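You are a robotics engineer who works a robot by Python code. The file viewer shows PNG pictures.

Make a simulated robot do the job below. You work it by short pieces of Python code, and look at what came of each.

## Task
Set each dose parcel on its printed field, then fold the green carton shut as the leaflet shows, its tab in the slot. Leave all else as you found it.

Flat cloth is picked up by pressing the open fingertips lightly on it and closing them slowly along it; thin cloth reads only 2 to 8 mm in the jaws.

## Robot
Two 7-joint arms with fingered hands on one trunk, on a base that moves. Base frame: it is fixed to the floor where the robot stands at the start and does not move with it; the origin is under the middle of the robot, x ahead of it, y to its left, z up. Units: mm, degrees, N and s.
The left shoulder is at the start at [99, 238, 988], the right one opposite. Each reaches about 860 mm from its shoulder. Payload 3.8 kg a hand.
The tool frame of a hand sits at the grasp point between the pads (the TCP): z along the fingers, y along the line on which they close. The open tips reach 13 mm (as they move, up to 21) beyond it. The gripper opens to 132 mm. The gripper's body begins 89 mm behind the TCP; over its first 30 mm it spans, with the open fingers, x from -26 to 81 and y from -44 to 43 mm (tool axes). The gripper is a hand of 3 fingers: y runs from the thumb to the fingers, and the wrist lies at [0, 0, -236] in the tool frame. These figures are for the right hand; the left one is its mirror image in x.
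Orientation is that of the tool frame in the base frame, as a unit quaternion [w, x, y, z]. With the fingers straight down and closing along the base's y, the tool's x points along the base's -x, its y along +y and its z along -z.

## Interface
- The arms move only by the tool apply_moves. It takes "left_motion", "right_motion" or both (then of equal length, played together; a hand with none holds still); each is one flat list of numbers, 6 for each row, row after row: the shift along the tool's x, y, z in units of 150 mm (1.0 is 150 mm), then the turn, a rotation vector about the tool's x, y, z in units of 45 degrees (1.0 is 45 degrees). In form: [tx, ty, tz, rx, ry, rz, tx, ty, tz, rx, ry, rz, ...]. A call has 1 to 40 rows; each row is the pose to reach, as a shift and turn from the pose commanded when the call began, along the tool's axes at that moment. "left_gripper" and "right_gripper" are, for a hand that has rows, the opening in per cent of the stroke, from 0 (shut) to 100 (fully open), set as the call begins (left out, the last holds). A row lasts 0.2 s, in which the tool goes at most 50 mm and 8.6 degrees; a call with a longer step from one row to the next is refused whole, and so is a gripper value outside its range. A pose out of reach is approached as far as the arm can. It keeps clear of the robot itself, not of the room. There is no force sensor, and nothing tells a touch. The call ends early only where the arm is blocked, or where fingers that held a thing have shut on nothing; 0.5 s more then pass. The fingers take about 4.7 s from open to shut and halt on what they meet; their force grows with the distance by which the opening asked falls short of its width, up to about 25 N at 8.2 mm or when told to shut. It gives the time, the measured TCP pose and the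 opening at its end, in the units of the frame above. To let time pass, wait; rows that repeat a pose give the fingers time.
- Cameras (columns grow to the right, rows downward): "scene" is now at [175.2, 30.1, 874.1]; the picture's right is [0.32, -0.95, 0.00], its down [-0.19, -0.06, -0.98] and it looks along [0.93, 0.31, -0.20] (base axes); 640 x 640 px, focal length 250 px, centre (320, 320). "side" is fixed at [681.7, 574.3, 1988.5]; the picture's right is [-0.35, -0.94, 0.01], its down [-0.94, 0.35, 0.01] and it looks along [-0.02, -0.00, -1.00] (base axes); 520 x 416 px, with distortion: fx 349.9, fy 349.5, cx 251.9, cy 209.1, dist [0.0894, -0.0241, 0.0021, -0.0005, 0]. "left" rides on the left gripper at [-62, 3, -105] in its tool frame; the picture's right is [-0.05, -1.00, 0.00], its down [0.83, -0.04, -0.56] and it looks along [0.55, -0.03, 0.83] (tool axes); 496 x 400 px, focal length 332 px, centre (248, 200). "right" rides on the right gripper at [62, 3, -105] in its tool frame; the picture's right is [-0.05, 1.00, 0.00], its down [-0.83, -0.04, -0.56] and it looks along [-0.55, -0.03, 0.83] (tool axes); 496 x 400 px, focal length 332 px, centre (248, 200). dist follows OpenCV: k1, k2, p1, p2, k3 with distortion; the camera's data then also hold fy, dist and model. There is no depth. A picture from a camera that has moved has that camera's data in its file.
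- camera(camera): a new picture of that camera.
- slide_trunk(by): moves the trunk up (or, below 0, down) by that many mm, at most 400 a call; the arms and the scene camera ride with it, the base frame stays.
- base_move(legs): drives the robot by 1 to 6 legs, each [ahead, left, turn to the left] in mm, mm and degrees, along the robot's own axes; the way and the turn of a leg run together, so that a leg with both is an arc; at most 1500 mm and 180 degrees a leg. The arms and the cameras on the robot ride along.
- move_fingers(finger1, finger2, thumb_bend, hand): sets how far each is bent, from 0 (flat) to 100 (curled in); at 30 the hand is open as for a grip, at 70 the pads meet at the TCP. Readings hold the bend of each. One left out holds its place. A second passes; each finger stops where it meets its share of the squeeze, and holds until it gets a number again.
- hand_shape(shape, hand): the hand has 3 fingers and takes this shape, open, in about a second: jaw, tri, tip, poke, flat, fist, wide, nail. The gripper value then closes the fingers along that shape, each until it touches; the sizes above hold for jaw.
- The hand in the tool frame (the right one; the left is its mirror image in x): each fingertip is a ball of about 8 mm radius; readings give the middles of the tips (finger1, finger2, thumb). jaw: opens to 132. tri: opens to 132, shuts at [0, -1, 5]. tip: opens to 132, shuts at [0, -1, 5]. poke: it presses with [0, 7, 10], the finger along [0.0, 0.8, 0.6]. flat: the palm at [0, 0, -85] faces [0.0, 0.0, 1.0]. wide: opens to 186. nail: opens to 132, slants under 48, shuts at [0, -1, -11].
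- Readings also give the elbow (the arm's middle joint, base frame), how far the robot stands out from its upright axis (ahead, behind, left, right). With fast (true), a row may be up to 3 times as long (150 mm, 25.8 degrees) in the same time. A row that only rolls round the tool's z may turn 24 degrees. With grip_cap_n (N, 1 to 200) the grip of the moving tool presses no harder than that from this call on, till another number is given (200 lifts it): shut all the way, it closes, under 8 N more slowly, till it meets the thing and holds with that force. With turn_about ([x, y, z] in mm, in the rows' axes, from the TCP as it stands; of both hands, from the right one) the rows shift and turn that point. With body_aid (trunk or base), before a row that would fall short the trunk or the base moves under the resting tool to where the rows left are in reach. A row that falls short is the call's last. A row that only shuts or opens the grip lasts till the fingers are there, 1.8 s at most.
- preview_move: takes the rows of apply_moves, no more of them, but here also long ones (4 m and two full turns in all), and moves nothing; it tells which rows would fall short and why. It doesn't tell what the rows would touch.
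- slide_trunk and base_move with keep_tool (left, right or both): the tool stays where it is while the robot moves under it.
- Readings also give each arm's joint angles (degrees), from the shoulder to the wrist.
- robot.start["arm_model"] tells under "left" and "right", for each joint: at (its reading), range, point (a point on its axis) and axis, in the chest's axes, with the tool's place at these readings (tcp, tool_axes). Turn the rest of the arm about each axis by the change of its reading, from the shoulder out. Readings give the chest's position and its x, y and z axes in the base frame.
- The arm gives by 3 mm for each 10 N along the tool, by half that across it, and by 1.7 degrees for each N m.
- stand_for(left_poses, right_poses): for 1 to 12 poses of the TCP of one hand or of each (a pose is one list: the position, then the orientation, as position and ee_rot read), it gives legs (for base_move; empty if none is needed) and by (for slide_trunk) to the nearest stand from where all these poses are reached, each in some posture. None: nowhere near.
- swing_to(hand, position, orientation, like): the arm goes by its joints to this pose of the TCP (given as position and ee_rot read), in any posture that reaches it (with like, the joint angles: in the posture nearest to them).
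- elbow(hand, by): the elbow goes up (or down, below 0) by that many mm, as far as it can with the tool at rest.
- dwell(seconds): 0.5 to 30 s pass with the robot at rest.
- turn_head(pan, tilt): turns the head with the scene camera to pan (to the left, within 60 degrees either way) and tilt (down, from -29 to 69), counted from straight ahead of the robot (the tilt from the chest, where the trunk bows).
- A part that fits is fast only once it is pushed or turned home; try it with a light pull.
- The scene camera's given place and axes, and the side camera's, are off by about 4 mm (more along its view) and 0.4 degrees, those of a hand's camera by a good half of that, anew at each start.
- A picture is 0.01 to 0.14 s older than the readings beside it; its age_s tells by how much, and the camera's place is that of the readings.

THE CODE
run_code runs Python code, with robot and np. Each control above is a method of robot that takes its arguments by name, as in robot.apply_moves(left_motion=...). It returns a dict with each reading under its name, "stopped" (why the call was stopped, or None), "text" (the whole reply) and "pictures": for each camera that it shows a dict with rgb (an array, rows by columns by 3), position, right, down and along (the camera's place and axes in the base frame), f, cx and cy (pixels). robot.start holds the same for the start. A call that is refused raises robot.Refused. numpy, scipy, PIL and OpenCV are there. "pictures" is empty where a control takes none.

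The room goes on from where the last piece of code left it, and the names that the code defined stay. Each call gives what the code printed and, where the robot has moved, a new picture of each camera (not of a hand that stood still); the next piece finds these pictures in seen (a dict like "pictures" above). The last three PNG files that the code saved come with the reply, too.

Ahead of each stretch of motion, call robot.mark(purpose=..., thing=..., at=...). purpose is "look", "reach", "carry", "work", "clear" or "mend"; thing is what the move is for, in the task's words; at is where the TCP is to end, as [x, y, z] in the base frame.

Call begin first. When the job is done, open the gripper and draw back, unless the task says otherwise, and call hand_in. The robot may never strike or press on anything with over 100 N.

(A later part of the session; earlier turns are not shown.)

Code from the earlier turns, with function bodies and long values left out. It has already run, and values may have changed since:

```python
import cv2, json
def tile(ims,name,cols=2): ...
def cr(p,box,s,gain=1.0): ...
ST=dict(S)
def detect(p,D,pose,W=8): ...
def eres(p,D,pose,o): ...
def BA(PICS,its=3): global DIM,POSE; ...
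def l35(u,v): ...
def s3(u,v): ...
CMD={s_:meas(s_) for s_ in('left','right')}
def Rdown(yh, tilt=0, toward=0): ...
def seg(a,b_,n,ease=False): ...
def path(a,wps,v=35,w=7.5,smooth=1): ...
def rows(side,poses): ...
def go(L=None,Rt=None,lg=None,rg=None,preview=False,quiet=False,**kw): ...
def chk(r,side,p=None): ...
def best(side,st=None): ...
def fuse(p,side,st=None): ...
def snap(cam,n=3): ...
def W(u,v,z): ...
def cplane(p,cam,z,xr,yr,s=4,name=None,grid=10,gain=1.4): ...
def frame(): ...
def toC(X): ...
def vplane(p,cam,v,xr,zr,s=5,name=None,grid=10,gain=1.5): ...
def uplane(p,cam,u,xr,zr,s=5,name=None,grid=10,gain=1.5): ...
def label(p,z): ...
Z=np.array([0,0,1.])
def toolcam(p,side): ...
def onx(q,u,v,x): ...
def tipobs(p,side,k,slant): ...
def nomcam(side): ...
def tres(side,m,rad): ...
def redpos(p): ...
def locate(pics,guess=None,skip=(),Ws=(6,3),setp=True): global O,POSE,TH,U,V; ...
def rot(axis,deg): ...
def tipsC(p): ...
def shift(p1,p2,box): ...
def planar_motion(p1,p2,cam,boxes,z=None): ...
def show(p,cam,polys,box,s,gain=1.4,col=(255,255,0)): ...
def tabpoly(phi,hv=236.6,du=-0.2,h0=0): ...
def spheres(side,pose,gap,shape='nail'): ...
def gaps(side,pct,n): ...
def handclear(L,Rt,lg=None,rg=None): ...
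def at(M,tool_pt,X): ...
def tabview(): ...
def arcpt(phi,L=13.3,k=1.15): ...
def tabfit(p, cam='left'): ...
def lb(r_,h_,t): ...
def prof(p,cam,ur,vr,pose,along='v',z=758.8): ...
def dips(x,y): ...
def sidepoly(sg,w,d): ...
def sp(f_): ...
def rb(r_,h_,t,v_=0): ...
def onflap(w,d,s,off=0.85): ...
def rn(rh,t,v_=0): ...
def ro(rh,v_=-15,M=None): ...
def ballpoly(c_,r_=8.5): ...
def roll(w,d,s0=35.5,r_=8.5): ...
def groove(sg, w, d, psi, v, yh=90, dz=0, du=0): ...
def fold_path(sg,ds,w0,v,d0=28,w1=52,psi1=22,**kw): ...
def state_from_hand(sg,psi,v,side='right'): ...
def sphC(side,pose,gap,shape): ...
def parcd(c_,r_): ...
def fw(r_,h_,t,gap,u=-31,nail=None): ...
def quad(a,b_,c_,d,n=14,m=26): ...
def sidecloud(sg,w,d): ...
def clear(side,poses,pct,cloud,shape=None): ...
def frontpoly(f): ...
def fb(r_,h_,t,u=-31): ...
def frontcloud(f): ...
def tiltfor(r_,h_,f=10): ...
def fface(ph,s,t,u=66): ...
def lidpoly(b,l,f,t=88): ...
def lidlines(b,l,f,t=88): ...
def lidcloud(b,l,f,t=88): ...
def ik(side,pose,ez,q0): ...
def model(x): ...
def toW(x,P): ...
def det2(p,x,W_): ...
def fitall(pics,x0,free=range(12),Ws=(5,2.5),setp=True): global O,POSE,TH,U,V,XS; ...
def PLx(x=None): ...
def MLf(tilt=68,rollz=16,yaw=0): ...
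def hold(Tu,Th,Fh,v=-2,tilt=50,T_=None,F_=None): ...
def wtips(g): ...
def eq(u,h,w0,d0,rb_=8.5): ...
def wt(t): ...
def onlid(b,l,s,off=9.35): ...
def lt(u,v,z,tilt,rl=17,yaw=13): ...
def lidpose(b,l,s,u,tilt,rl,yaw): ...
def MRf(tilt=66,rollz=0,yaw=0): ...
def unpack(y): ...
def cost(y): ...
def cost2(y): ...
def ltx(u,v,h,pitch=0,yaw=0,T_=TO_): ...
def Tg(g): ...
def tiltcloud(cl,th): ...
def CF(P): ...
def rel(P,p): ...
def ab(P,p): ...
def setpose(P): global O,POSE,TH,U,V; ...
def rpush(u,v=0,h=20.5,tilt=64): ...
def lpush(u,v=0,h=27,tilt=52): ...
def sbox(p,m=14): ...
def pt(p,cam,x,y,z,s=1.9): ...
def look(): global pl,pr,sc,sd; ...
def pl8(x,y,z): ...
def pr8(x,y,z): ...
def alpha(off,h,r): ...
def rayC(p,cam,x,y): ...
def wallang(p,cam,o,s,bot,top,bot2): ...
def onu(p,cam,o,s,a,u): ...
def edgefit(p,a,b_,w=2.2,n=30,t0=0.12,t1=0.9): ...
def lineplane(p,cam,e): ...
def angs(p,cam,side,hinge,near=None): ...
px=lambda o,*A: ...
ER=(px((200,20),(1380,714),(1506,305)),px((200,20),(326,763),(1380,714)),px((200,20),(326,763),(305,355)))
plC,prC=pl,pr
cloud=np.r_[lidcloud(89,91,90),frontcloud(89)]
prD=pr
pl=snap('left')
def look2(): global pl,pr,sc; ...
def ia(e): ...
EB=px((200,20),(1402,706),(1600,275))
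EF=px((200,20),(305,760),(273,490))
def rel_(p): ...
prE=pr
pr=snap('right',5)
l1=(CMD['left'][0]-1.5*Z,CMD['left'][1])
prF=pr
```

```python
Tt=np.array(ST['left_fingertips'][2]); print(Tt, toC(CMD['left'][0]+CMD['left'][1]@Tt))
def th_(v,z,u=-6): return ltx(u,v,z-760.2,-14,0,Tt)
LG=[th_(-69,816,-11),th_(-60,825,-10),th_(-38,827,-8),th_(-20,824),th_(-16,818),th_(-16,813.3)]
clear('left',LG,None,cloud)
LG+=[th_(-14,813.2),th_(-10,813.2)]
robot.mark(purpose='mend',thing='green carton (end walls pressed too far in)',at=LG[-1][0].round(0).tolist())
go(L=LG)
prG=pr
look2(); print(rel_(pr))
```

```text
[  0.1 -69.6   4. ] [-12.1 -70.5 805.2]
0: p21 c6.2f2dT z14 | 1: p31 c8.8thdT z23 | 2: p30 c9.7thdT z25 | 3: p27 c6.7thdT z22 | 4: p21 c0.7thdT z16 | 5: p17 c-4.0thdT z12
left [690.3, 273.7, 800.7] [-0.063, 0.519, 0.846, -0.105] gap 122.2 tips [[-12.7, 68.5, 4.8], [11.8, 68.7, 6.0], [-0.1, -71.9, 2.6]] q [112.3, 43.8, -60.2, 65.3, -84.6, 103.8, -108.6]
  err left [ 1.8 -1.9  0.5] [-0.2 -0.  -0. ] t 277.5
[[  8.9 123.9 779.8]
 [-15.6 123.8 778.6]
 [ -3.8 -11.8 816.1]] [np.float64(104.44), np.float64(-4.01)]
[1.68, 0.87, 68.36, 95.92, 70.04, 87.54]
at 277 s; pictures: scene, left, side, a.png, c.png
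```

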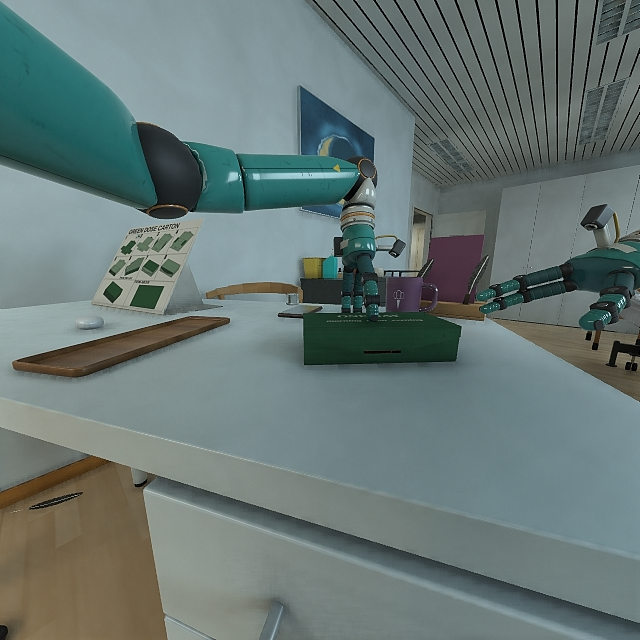

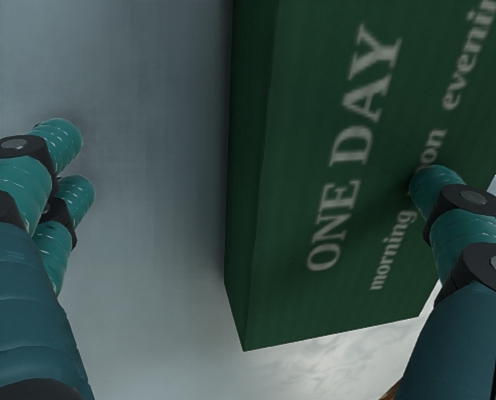

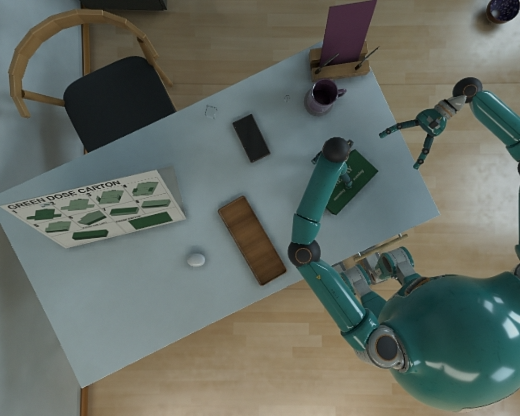

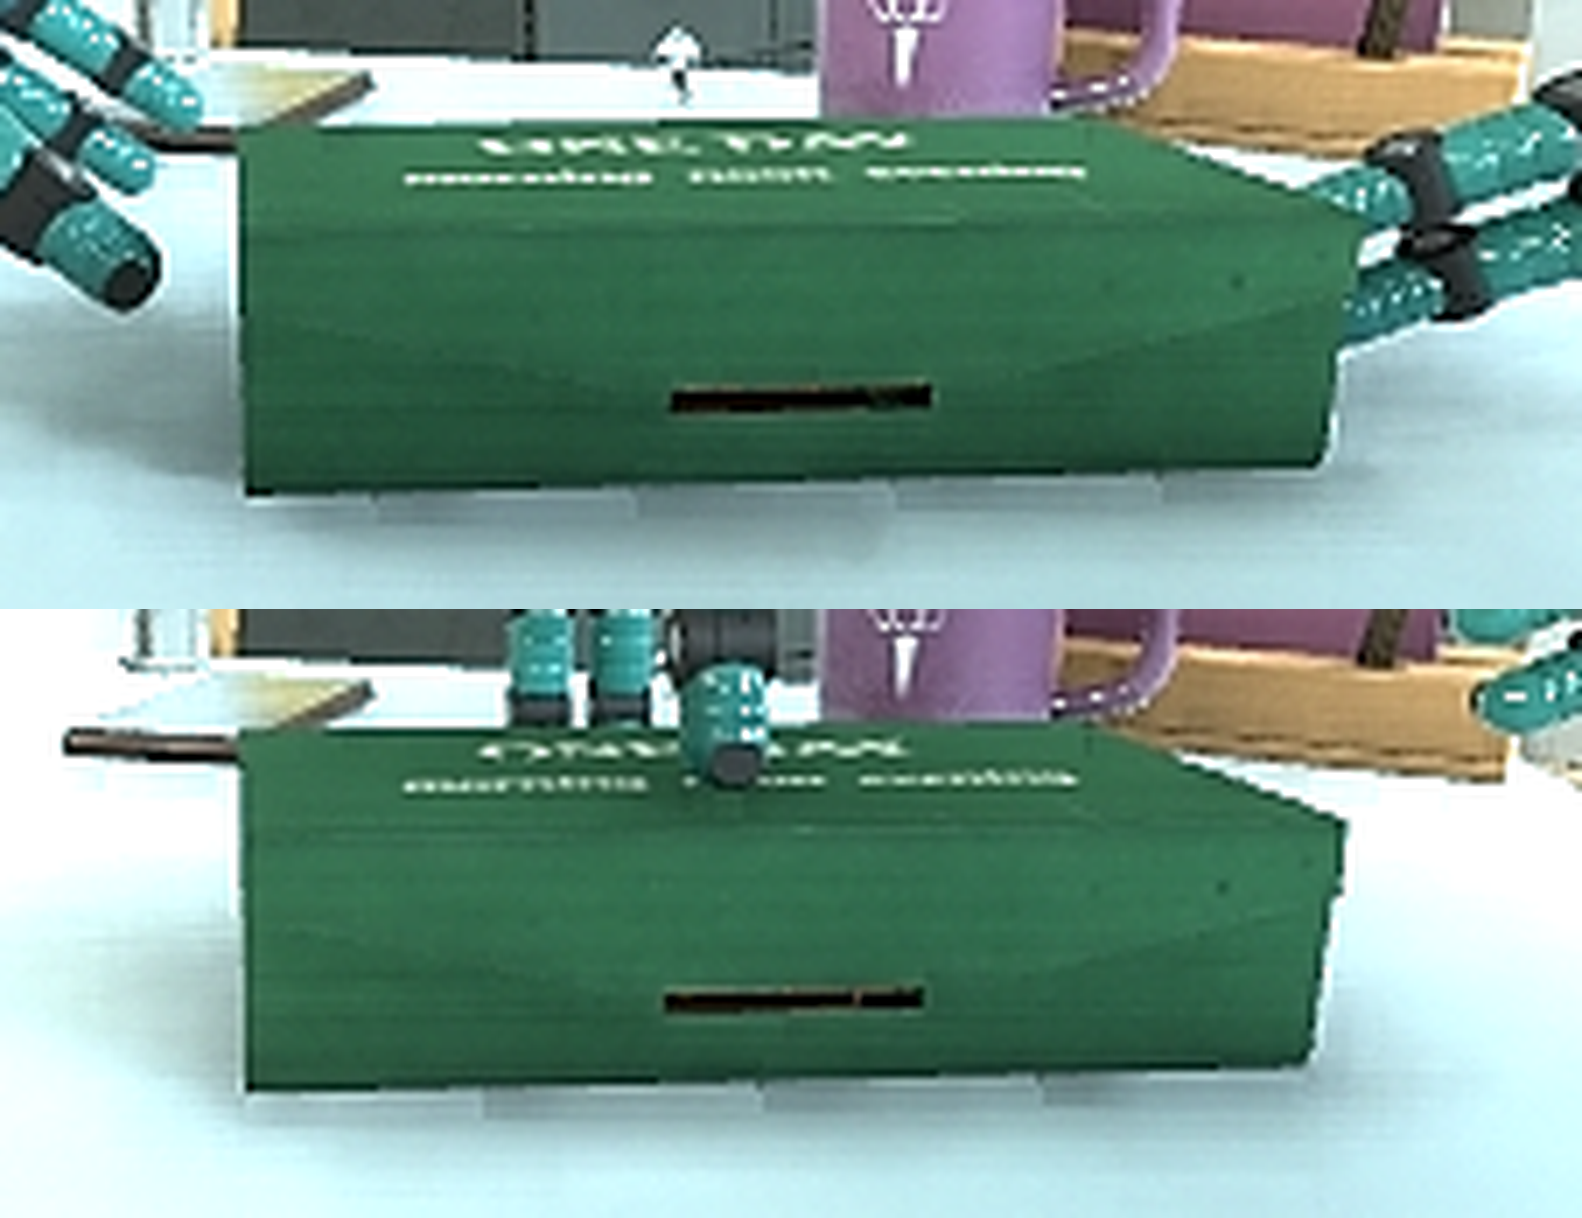

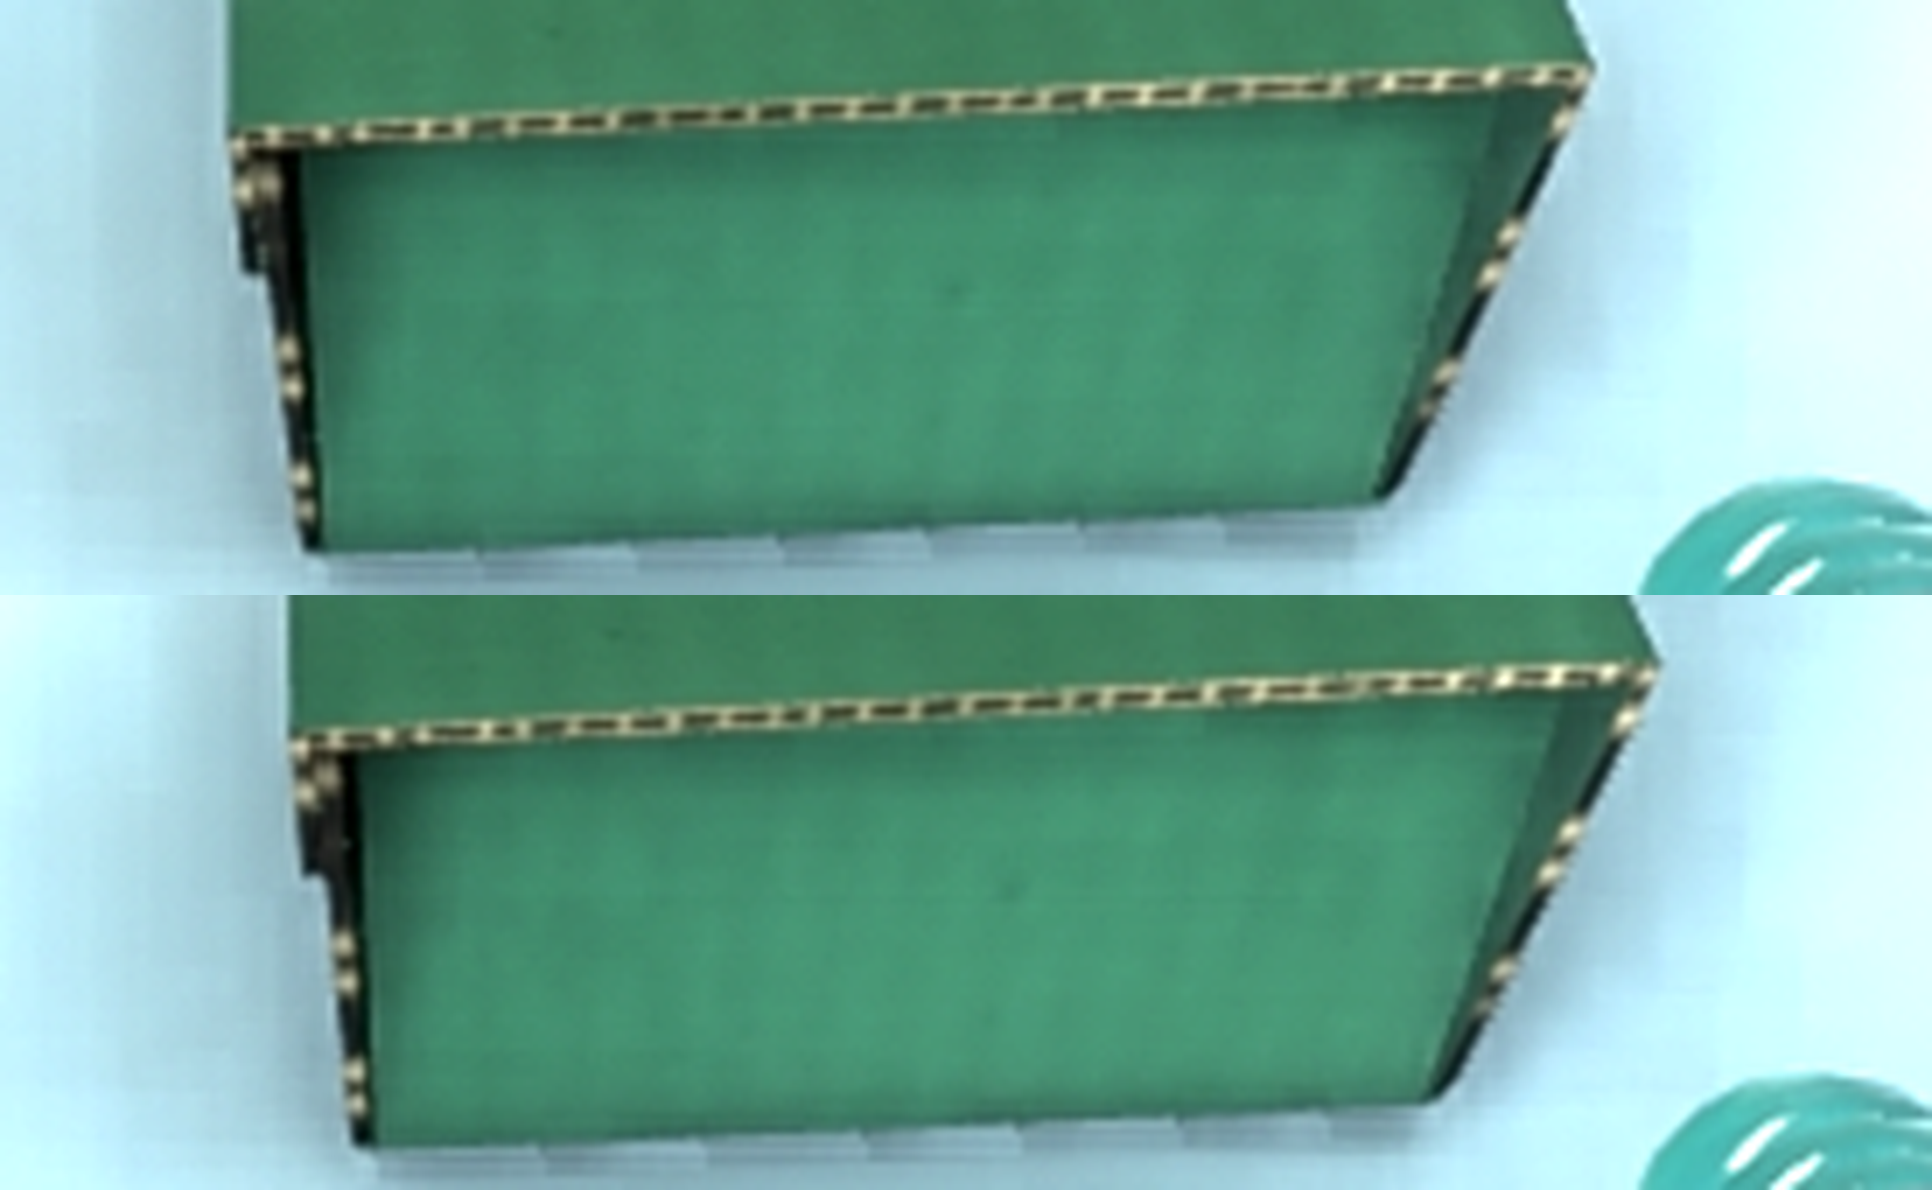

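```python
def shiftof(p,ref=None,box=(228,50,436,134)):
    ref=ref or prC; g=lambda q:np.log(q['rgb'].astype(np.float32)[...,0]+20)
    t=g(ref)[box[1]:box[3],box[0]:box[2]]; m=cv2.matchTemplate(g(p),t,cv2.TM_CCOEFF_NORMED); _,_,_,l=cv2.minMaxLoc(m)
    Wm=np.array([[1,0,l[0]],[0,1,l[1]]],np.float32)
    _,Wm=cv2.findTransformECC(t,g(p),Wm,cv2.MOTION_AFFINE,(3,60,1e-6),None,3)
    return lambda a:Wm[:,:2]@(np.array(a)-0.5-box[:2])+Wm[:,2]+0.5
def meas2(p):
    f_=shiftof(p); E=[[f_(a) for a in e] for e in ER]; eb=edgefit(p,*[f_(a) for a in EB],w=1.8); es=edgefit(p,*E[0]); en=edgefit(p,*E[2],w=1.5); ef=edgefit(p,*[f_(a) for a in EF],w=1.8); eh=edgefit(p,*E[1])
    xat=lambda e,y:e[0][0]+(e[1][0]-e[0][0])*(y-e[0][1])/(e[1][1]-e[0][1]); y=f_(EF[1])[1]+3
    return dict(ang=[float(a) for a in angs(p,'right',*E)],tri=round(ia(eb)-ia(es),2),frontgap_px=round(xat(en,y)-xat(ef,y),2))
for nm,p_ in dict(C=prC,D=prD,E5=prE,F11=prF,G=prG,now=pr).items(): print(nm,meas2(p_))
def cut(p,a,s=16):
    c_=shiftof(p)(a); return cr(p,(int(c_[0])-12,int(c_[1])-8,int(c_[0])+16,int(c_[1])+66),s,2.2)
tile([cut(p_,(238,69)) for p_ in(prD,prF,prG,pr)],'c.png',cols=4)
```

```text
C {'ang': [103.33, 0.83], 'tri': np.float64(6.67), 'frontgap_px': np.float64(5.5)}
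D {'ang': [102.99, 0.53], 'tri': np.float64(6.51), 'frontgap_px': np.float64(5.41)}
E5 {'ang': [101.47, 0.86], 'tri': np.float64(6.18), 'frontgap_px': np.float64(5.6)}
F11 {'ang': [101.86, 1.17], 'tri': np.float64(6.99), 'frontgap_px': np.float64(5.33)}
G {'ang': [103.18, 0.38], 'tri': np.float64(6.7), 'frontgap_px': np.float64(5.7)}
now {'ang': [102.39, 1.03], 'tri': np.float64(5.89), 'frontgap_px': np.float64(5.38)}
at 277 s; pictures: c.png
```

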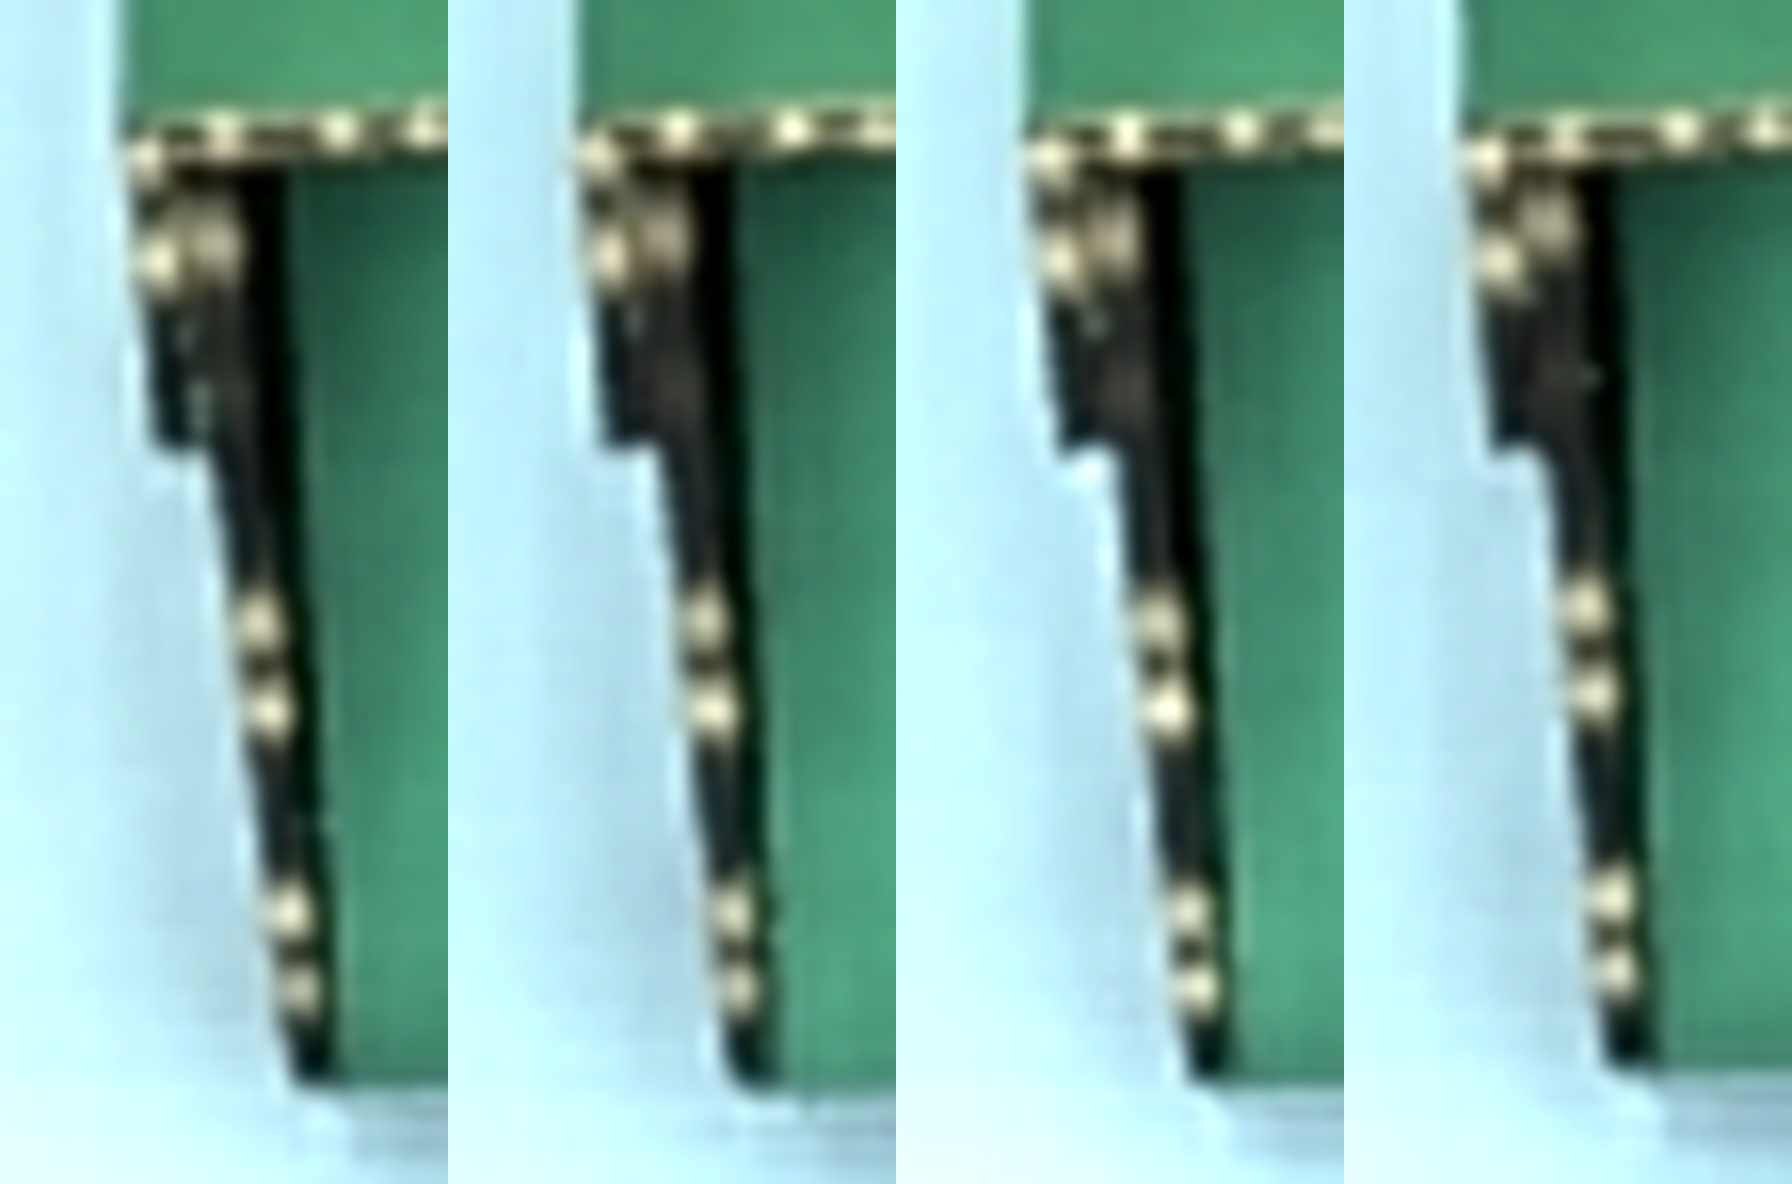

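```python
prH=pr
LG=[th_(-14,812.5),th_(-20,812.5),th_(-21,812.5)]
go(L=LG,quiet=True); prI=snap('right',5); print(meas2(prI))
LG=[th_(-16,812.5),th_(-12,812.5),th_(-13,816),th_(-14,824)]
go(L=LG,quiet=True)
look2(); print(meas2(pr))
tile([cut(p_,(238,69)) for p_ in(prG,prH,prI,pr)],'b.png',cols=4)
```

```text
err left [ 3.2 -1.6  3.6] [-0.5  0.2  0.1] t 278.6
{'ang': [102.73, 0.87], 'tri': np.float64(6.12), 'frontgap_px': np.float64(5.42)}
  err left [ 0.8 -1.4 -0.4] [-0.1 -0.3  0.1] t 279.8
[[  8.2 119.8 789.7]
 [-16.3 119.7 788.4]
 [ -4.3 -14.1 823.3]] [np.float64(103.36), np.float64(2.72)]
{'ang': [103.59, 0.33], 'tri': np.float64(6.9), 'frontgap_px': np.float64(5.13)}
at 280 s; pictures: scene, left, side, a.png, c.png, b.png
```

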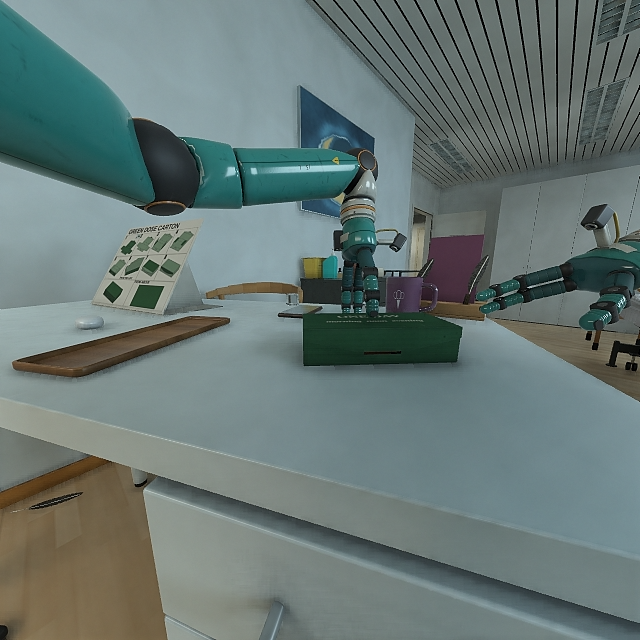

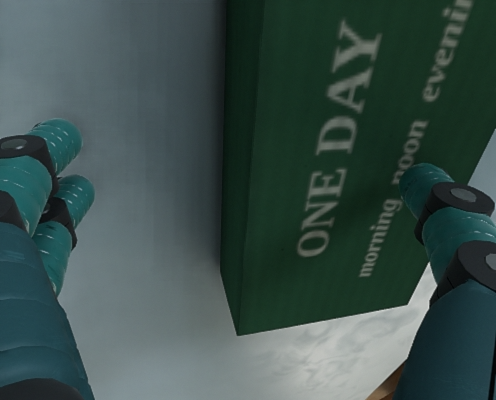

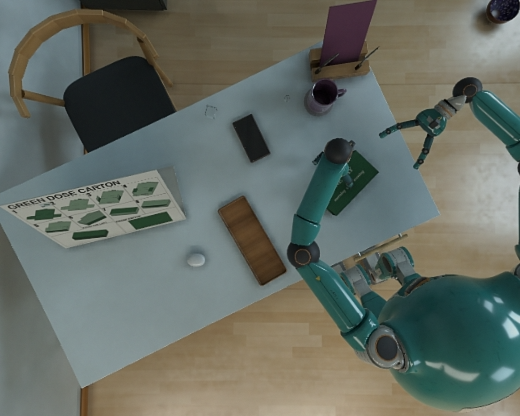

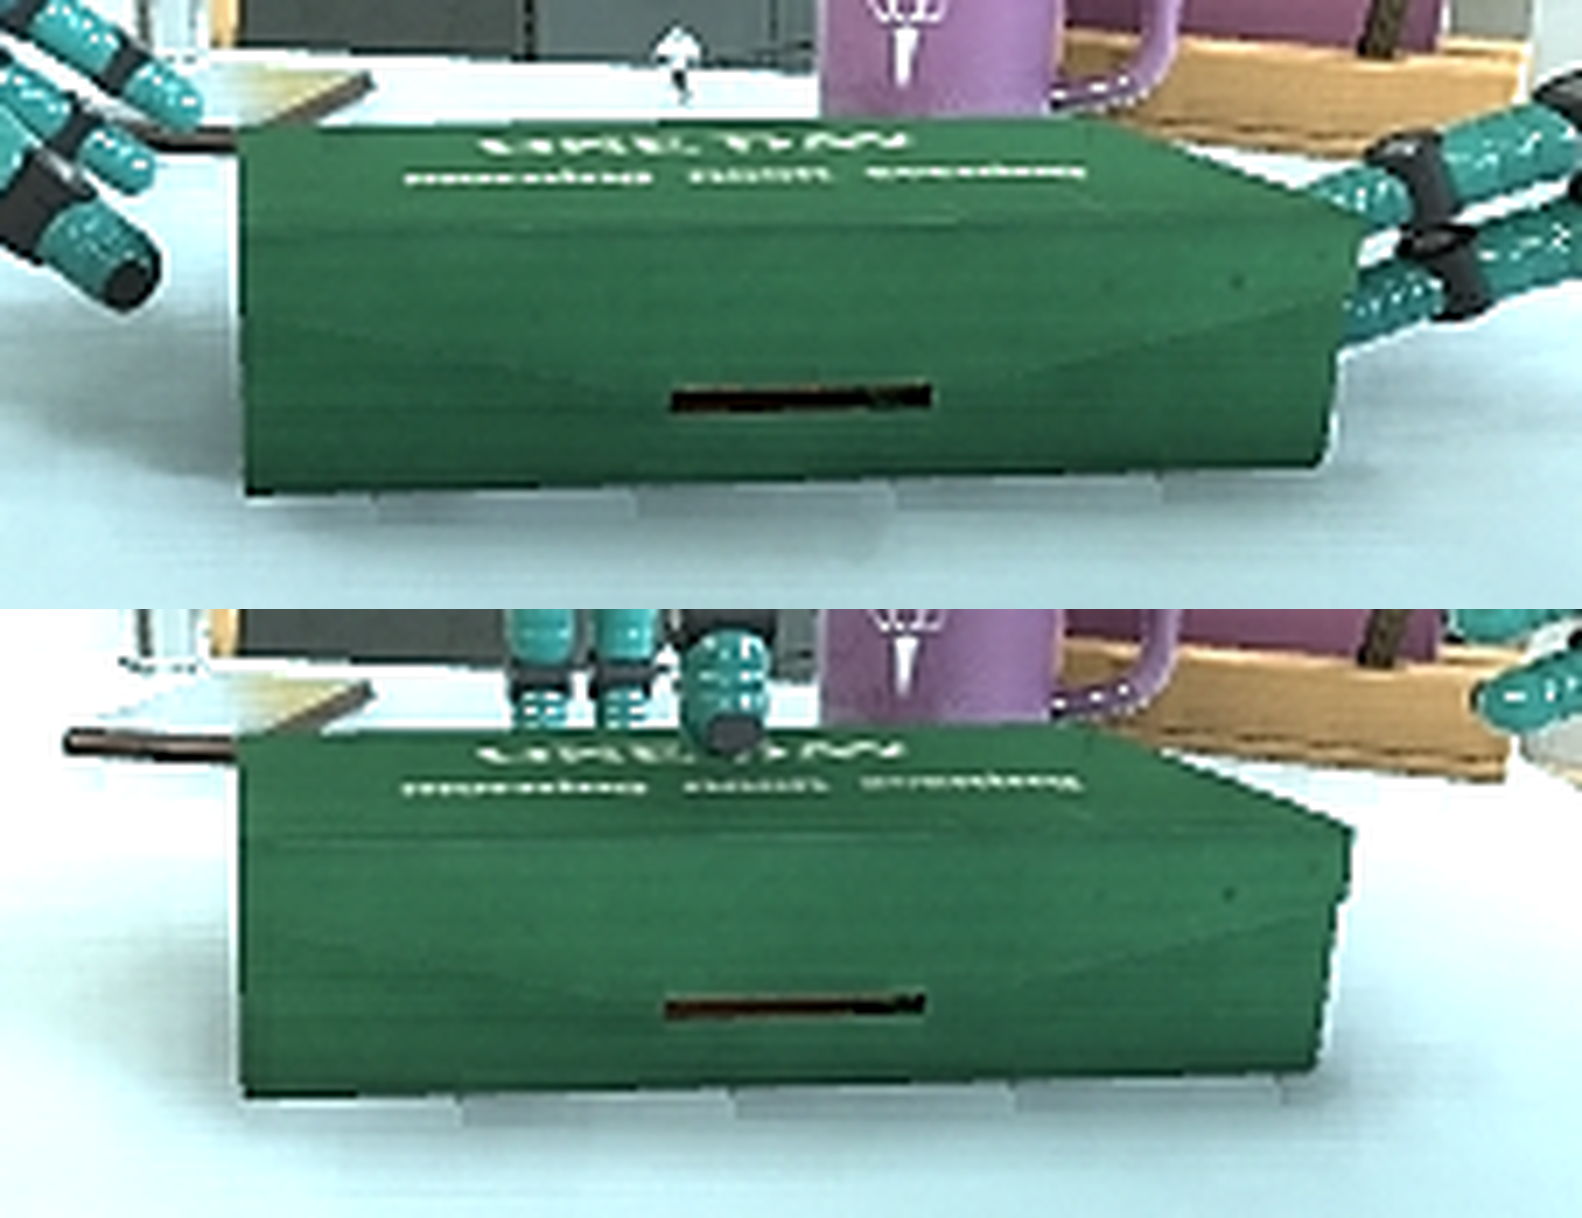

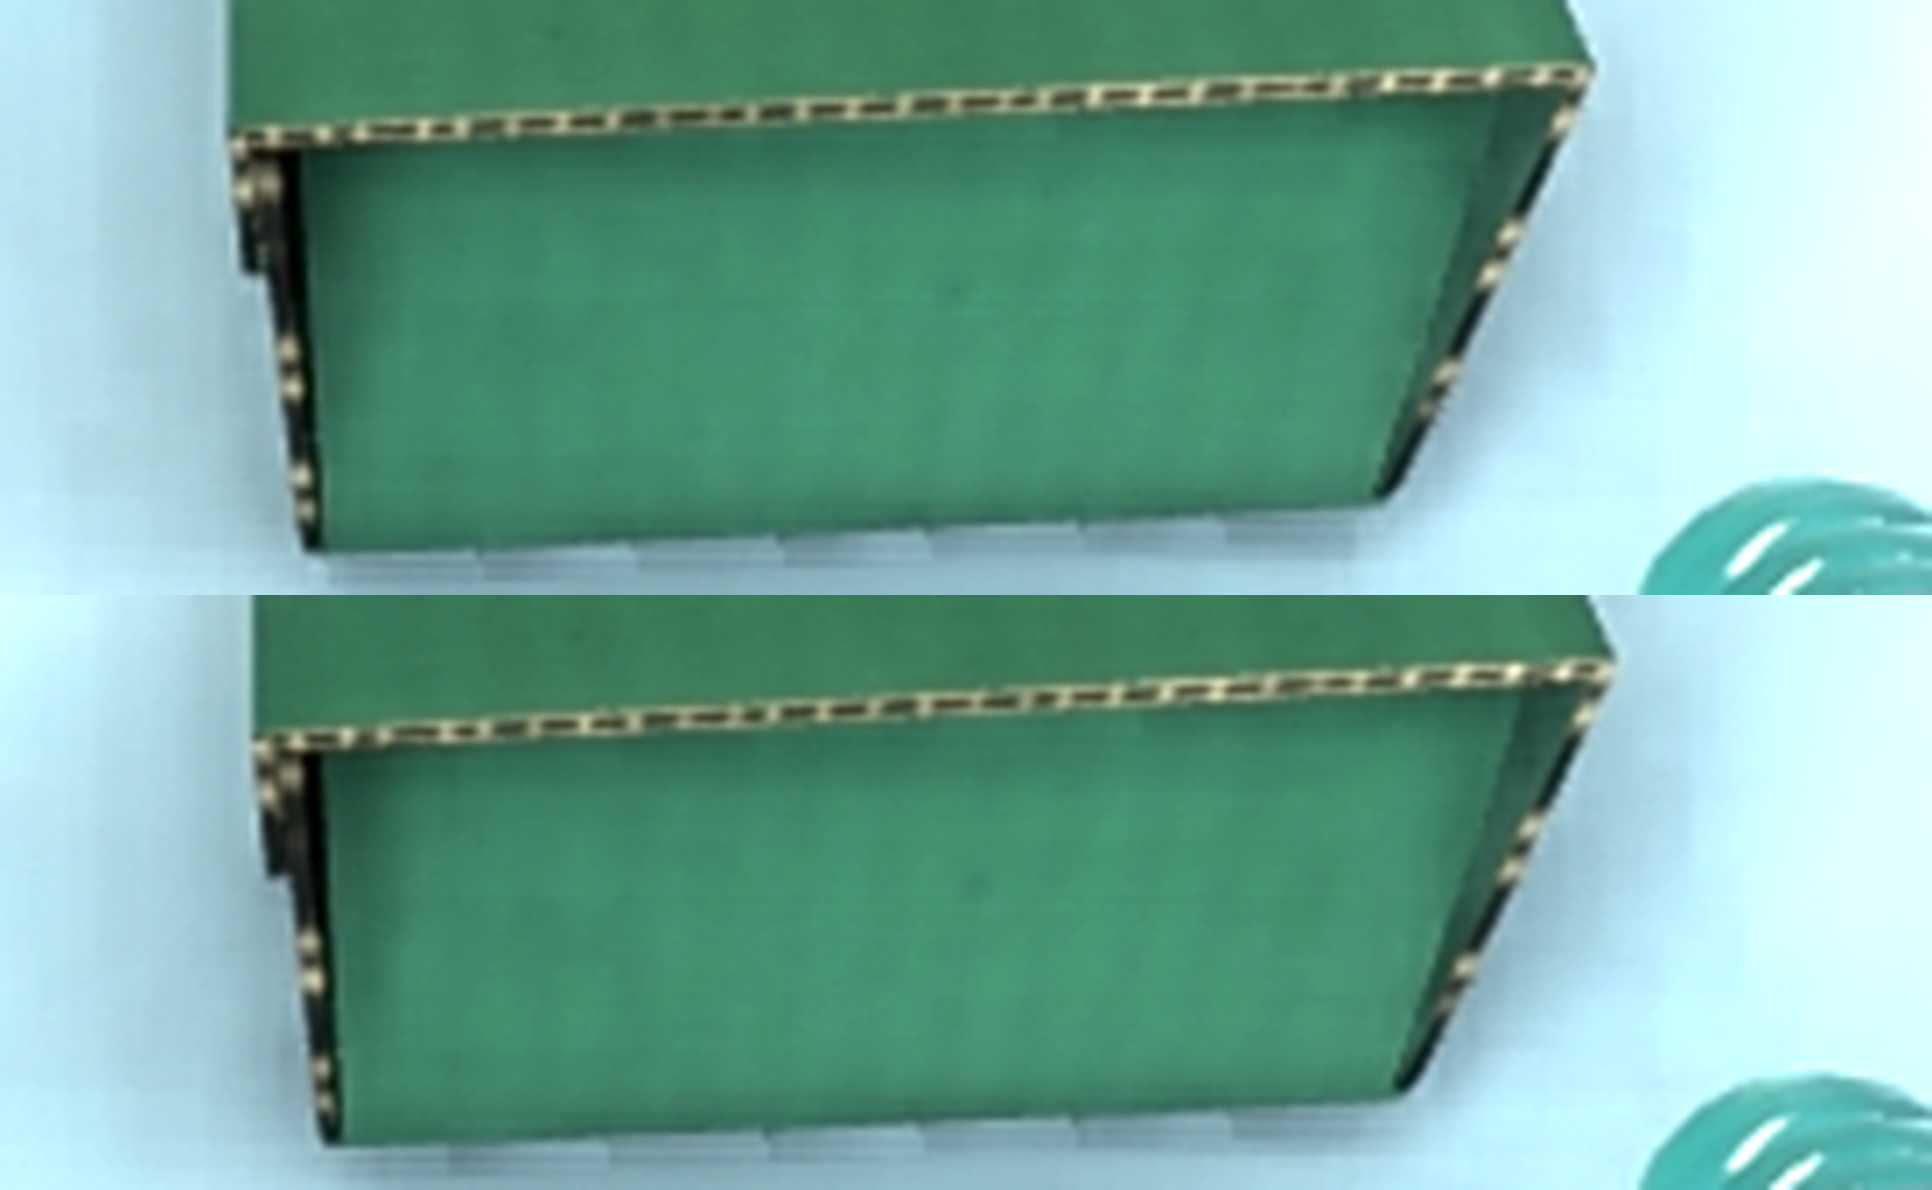

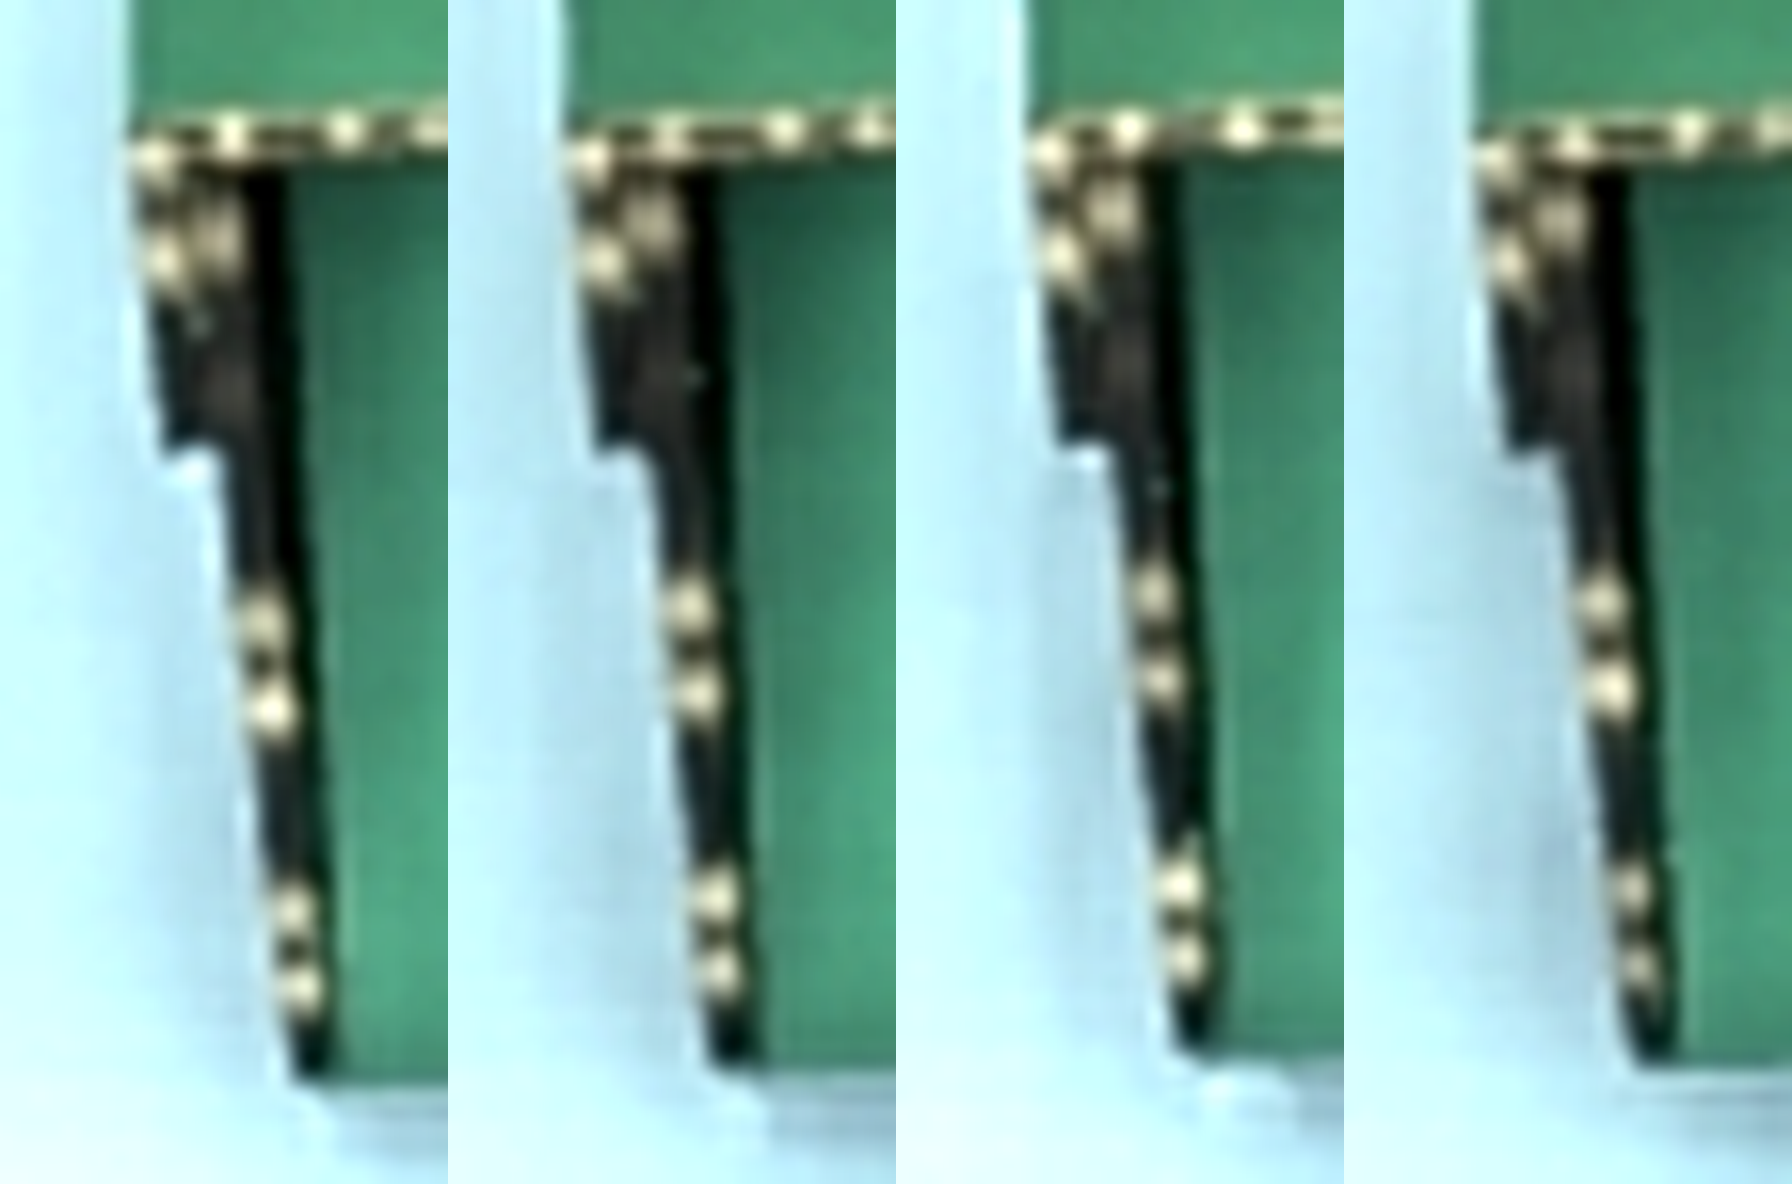

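```python
for a_ in (((262,5),(238,333)),((494,155),(408,303))):
    e=edgefit(pl,*a_,w=3,t0=0.55,t1=0.97); print([pt(pl,'left',*q,808.3,1).tolist() for q in e])
e=edgefit(pl,(225,5),(220,272),w=3); print([pt(pl,'left',*q,759.2,1).tolist() for q in e])
print(ST['left_fingertips'],ST['left_finger_gap'])
tile([show(pl,'left',PLx(),np.array((0,0,496,400)),3,1.8)],'b.png',cols=1)
```

```text
[[52.4, 52.1, 808.3], [-99.1, 54.1, 808.3]]
[[-0.4, -57.3, 808.3], [-100.1, -51.2, 808.3]]
[[49.3, 53.7, 759.2], [-102.7, 55.7, 759.2]]
[[-12.7, 68.5, 4.8], [11.8, 68.7, 6.0], [-0.1, -69.5, 4.0]] 122.0
at 280 s; pictures: b.png
```

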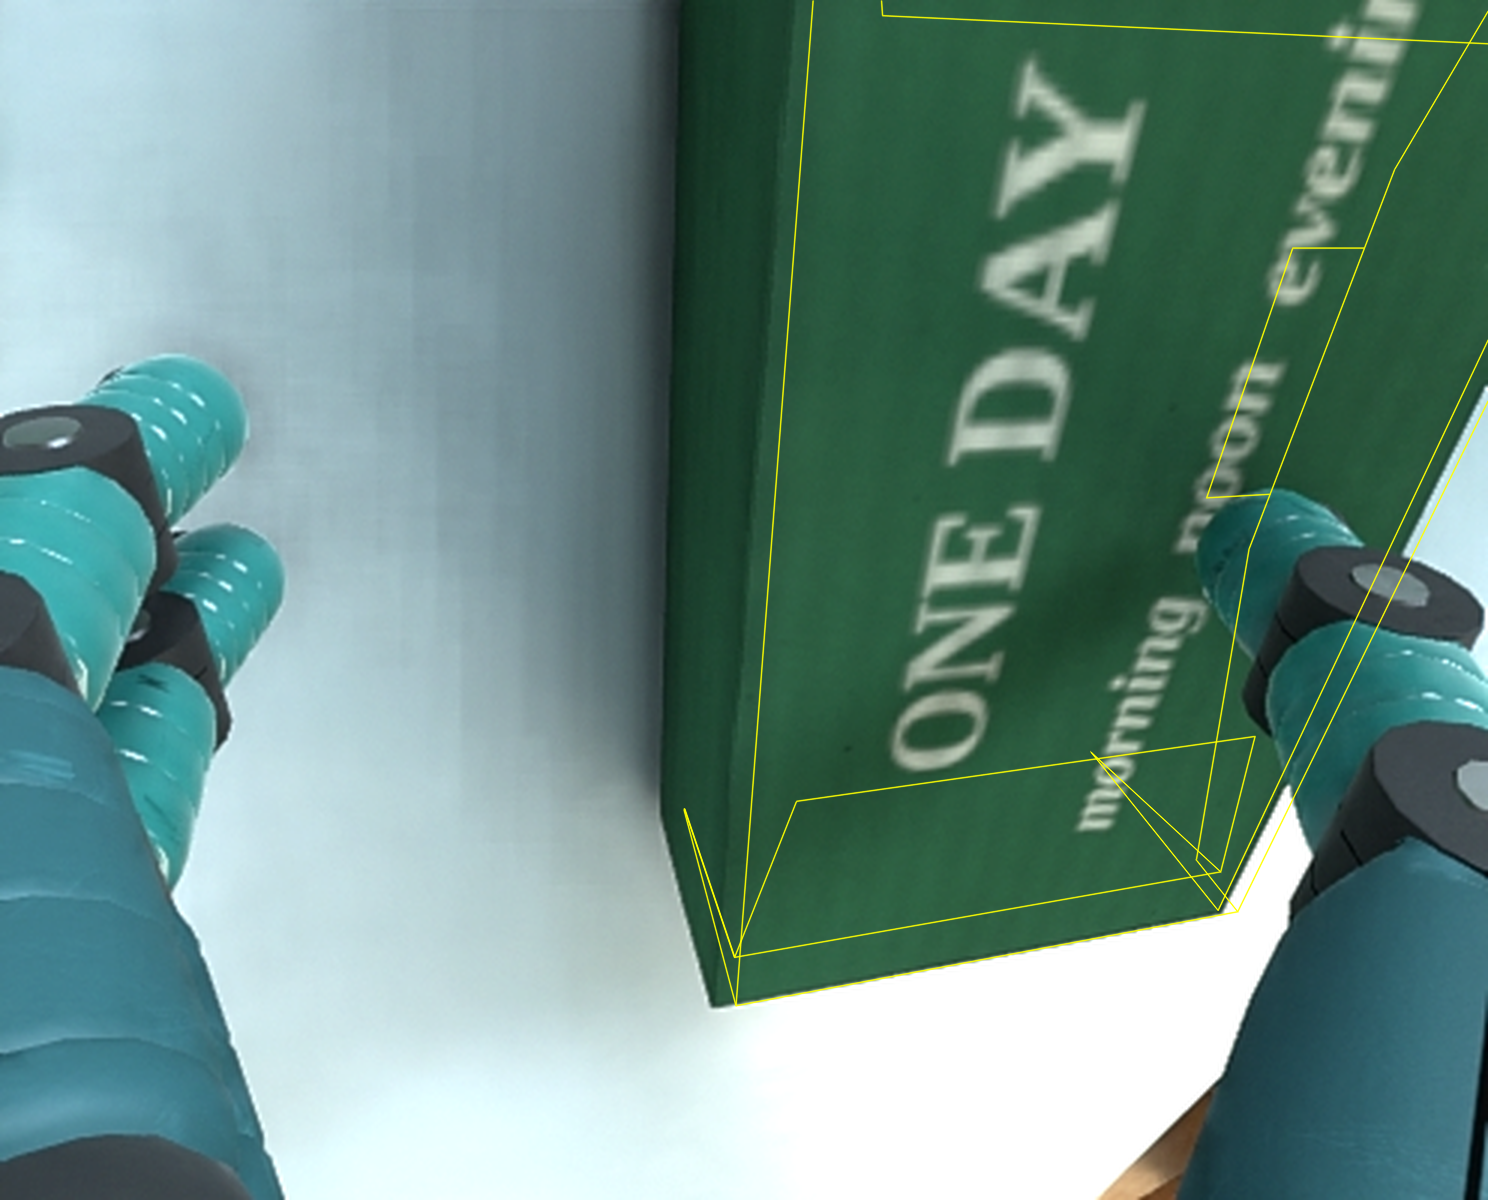

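```python
LG=[ltx(-4,v,z-760.2,p_,-0.5,Tt) for v,z,p_ in((-26,825,-15),(-45,824.5,-17),(-60,822,-18.5),(-64.3,816.7,-19))]
robot.mark(purpose='mend',thing='green carton (end walls pressed too far in)',at=LG[-1][0].round(0).tolist())
prJ=pr
go(L=LG,quiet=True); print(tipsC(snap('left',1)))
res=[]
for cap,pc in((7,81),(12,79),(18,77)):
    go(L=[CMD['left']],lg=pc,grip_cap_n=cap,quiet=True); p_=snap('right',5); m=meas2(p_); res.append(p_); print(cap,ST['left_finger_gap'],m); print(tipsC(snap('left',1)))
    if m['ang'][0]<99.5 or m['frontgap_px']<4.4 or ST['left_finger_gap']<106: break
look2()
tile([cut(p_,(238,69)) for p_ in [prJ]+res],'b.png',cols=4)
```

```text
err left [ 0.1 -0.1  1.2] [-0.1 -0.2 -0.1] t 281.0
[[ 11.1  66.6 771.7]
 [-13.4  66.7 770.4]
 [ -3.1 -64.4 817.4]]
  err left [ 0.3 -0.   1.2] [-0.  -0.1 -0.2] t 282.3
7 110.1 {'ang': [102.27, 0.15], 'tri': np.float64(5.78), 'frontgap_px': np.float64(5.39)}
[[ 10.1  59.2 773.1]
 [-14.2  60.8 772.6]
 [ -3.4 -57.  816.2]]
  err left [ 0.1 -0.1  1.4] [-0.1 -0.1 -0.1] t 282.8
12 108.8 {'ang': [104.29, 0.38], 'tri': np.float64(6.84), 'frontgap_px': np.float64(5.81)}
[[ 10.6  59.1 773.4]
 [-14.4  60.7 772.9]
 [ -3.5 -57.6 814.4]]
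  err left [ 0.2 -0.   1.4] [-0.2  0.  -0.1] t 283.3
18 108.8 {'ang': [102.89, 0.33], 'tri': np.float64(6.14), 'frontgap_px': np.float64(5.84)}
[[ 10.7  58.9 773.3]
 [-13.6  59.6 773.4]
 [ -3.5 -57.7 814.4]]
[[ 10.7  58.9 773.3]
 [-13.6  59.6 773.4]
 [ -3.5 -57.7 814.4]] [np.float64(102.77), np.float64(0.37)]
at 283 s; pictures: scene, left, side, a.png, c.png, b.png
```

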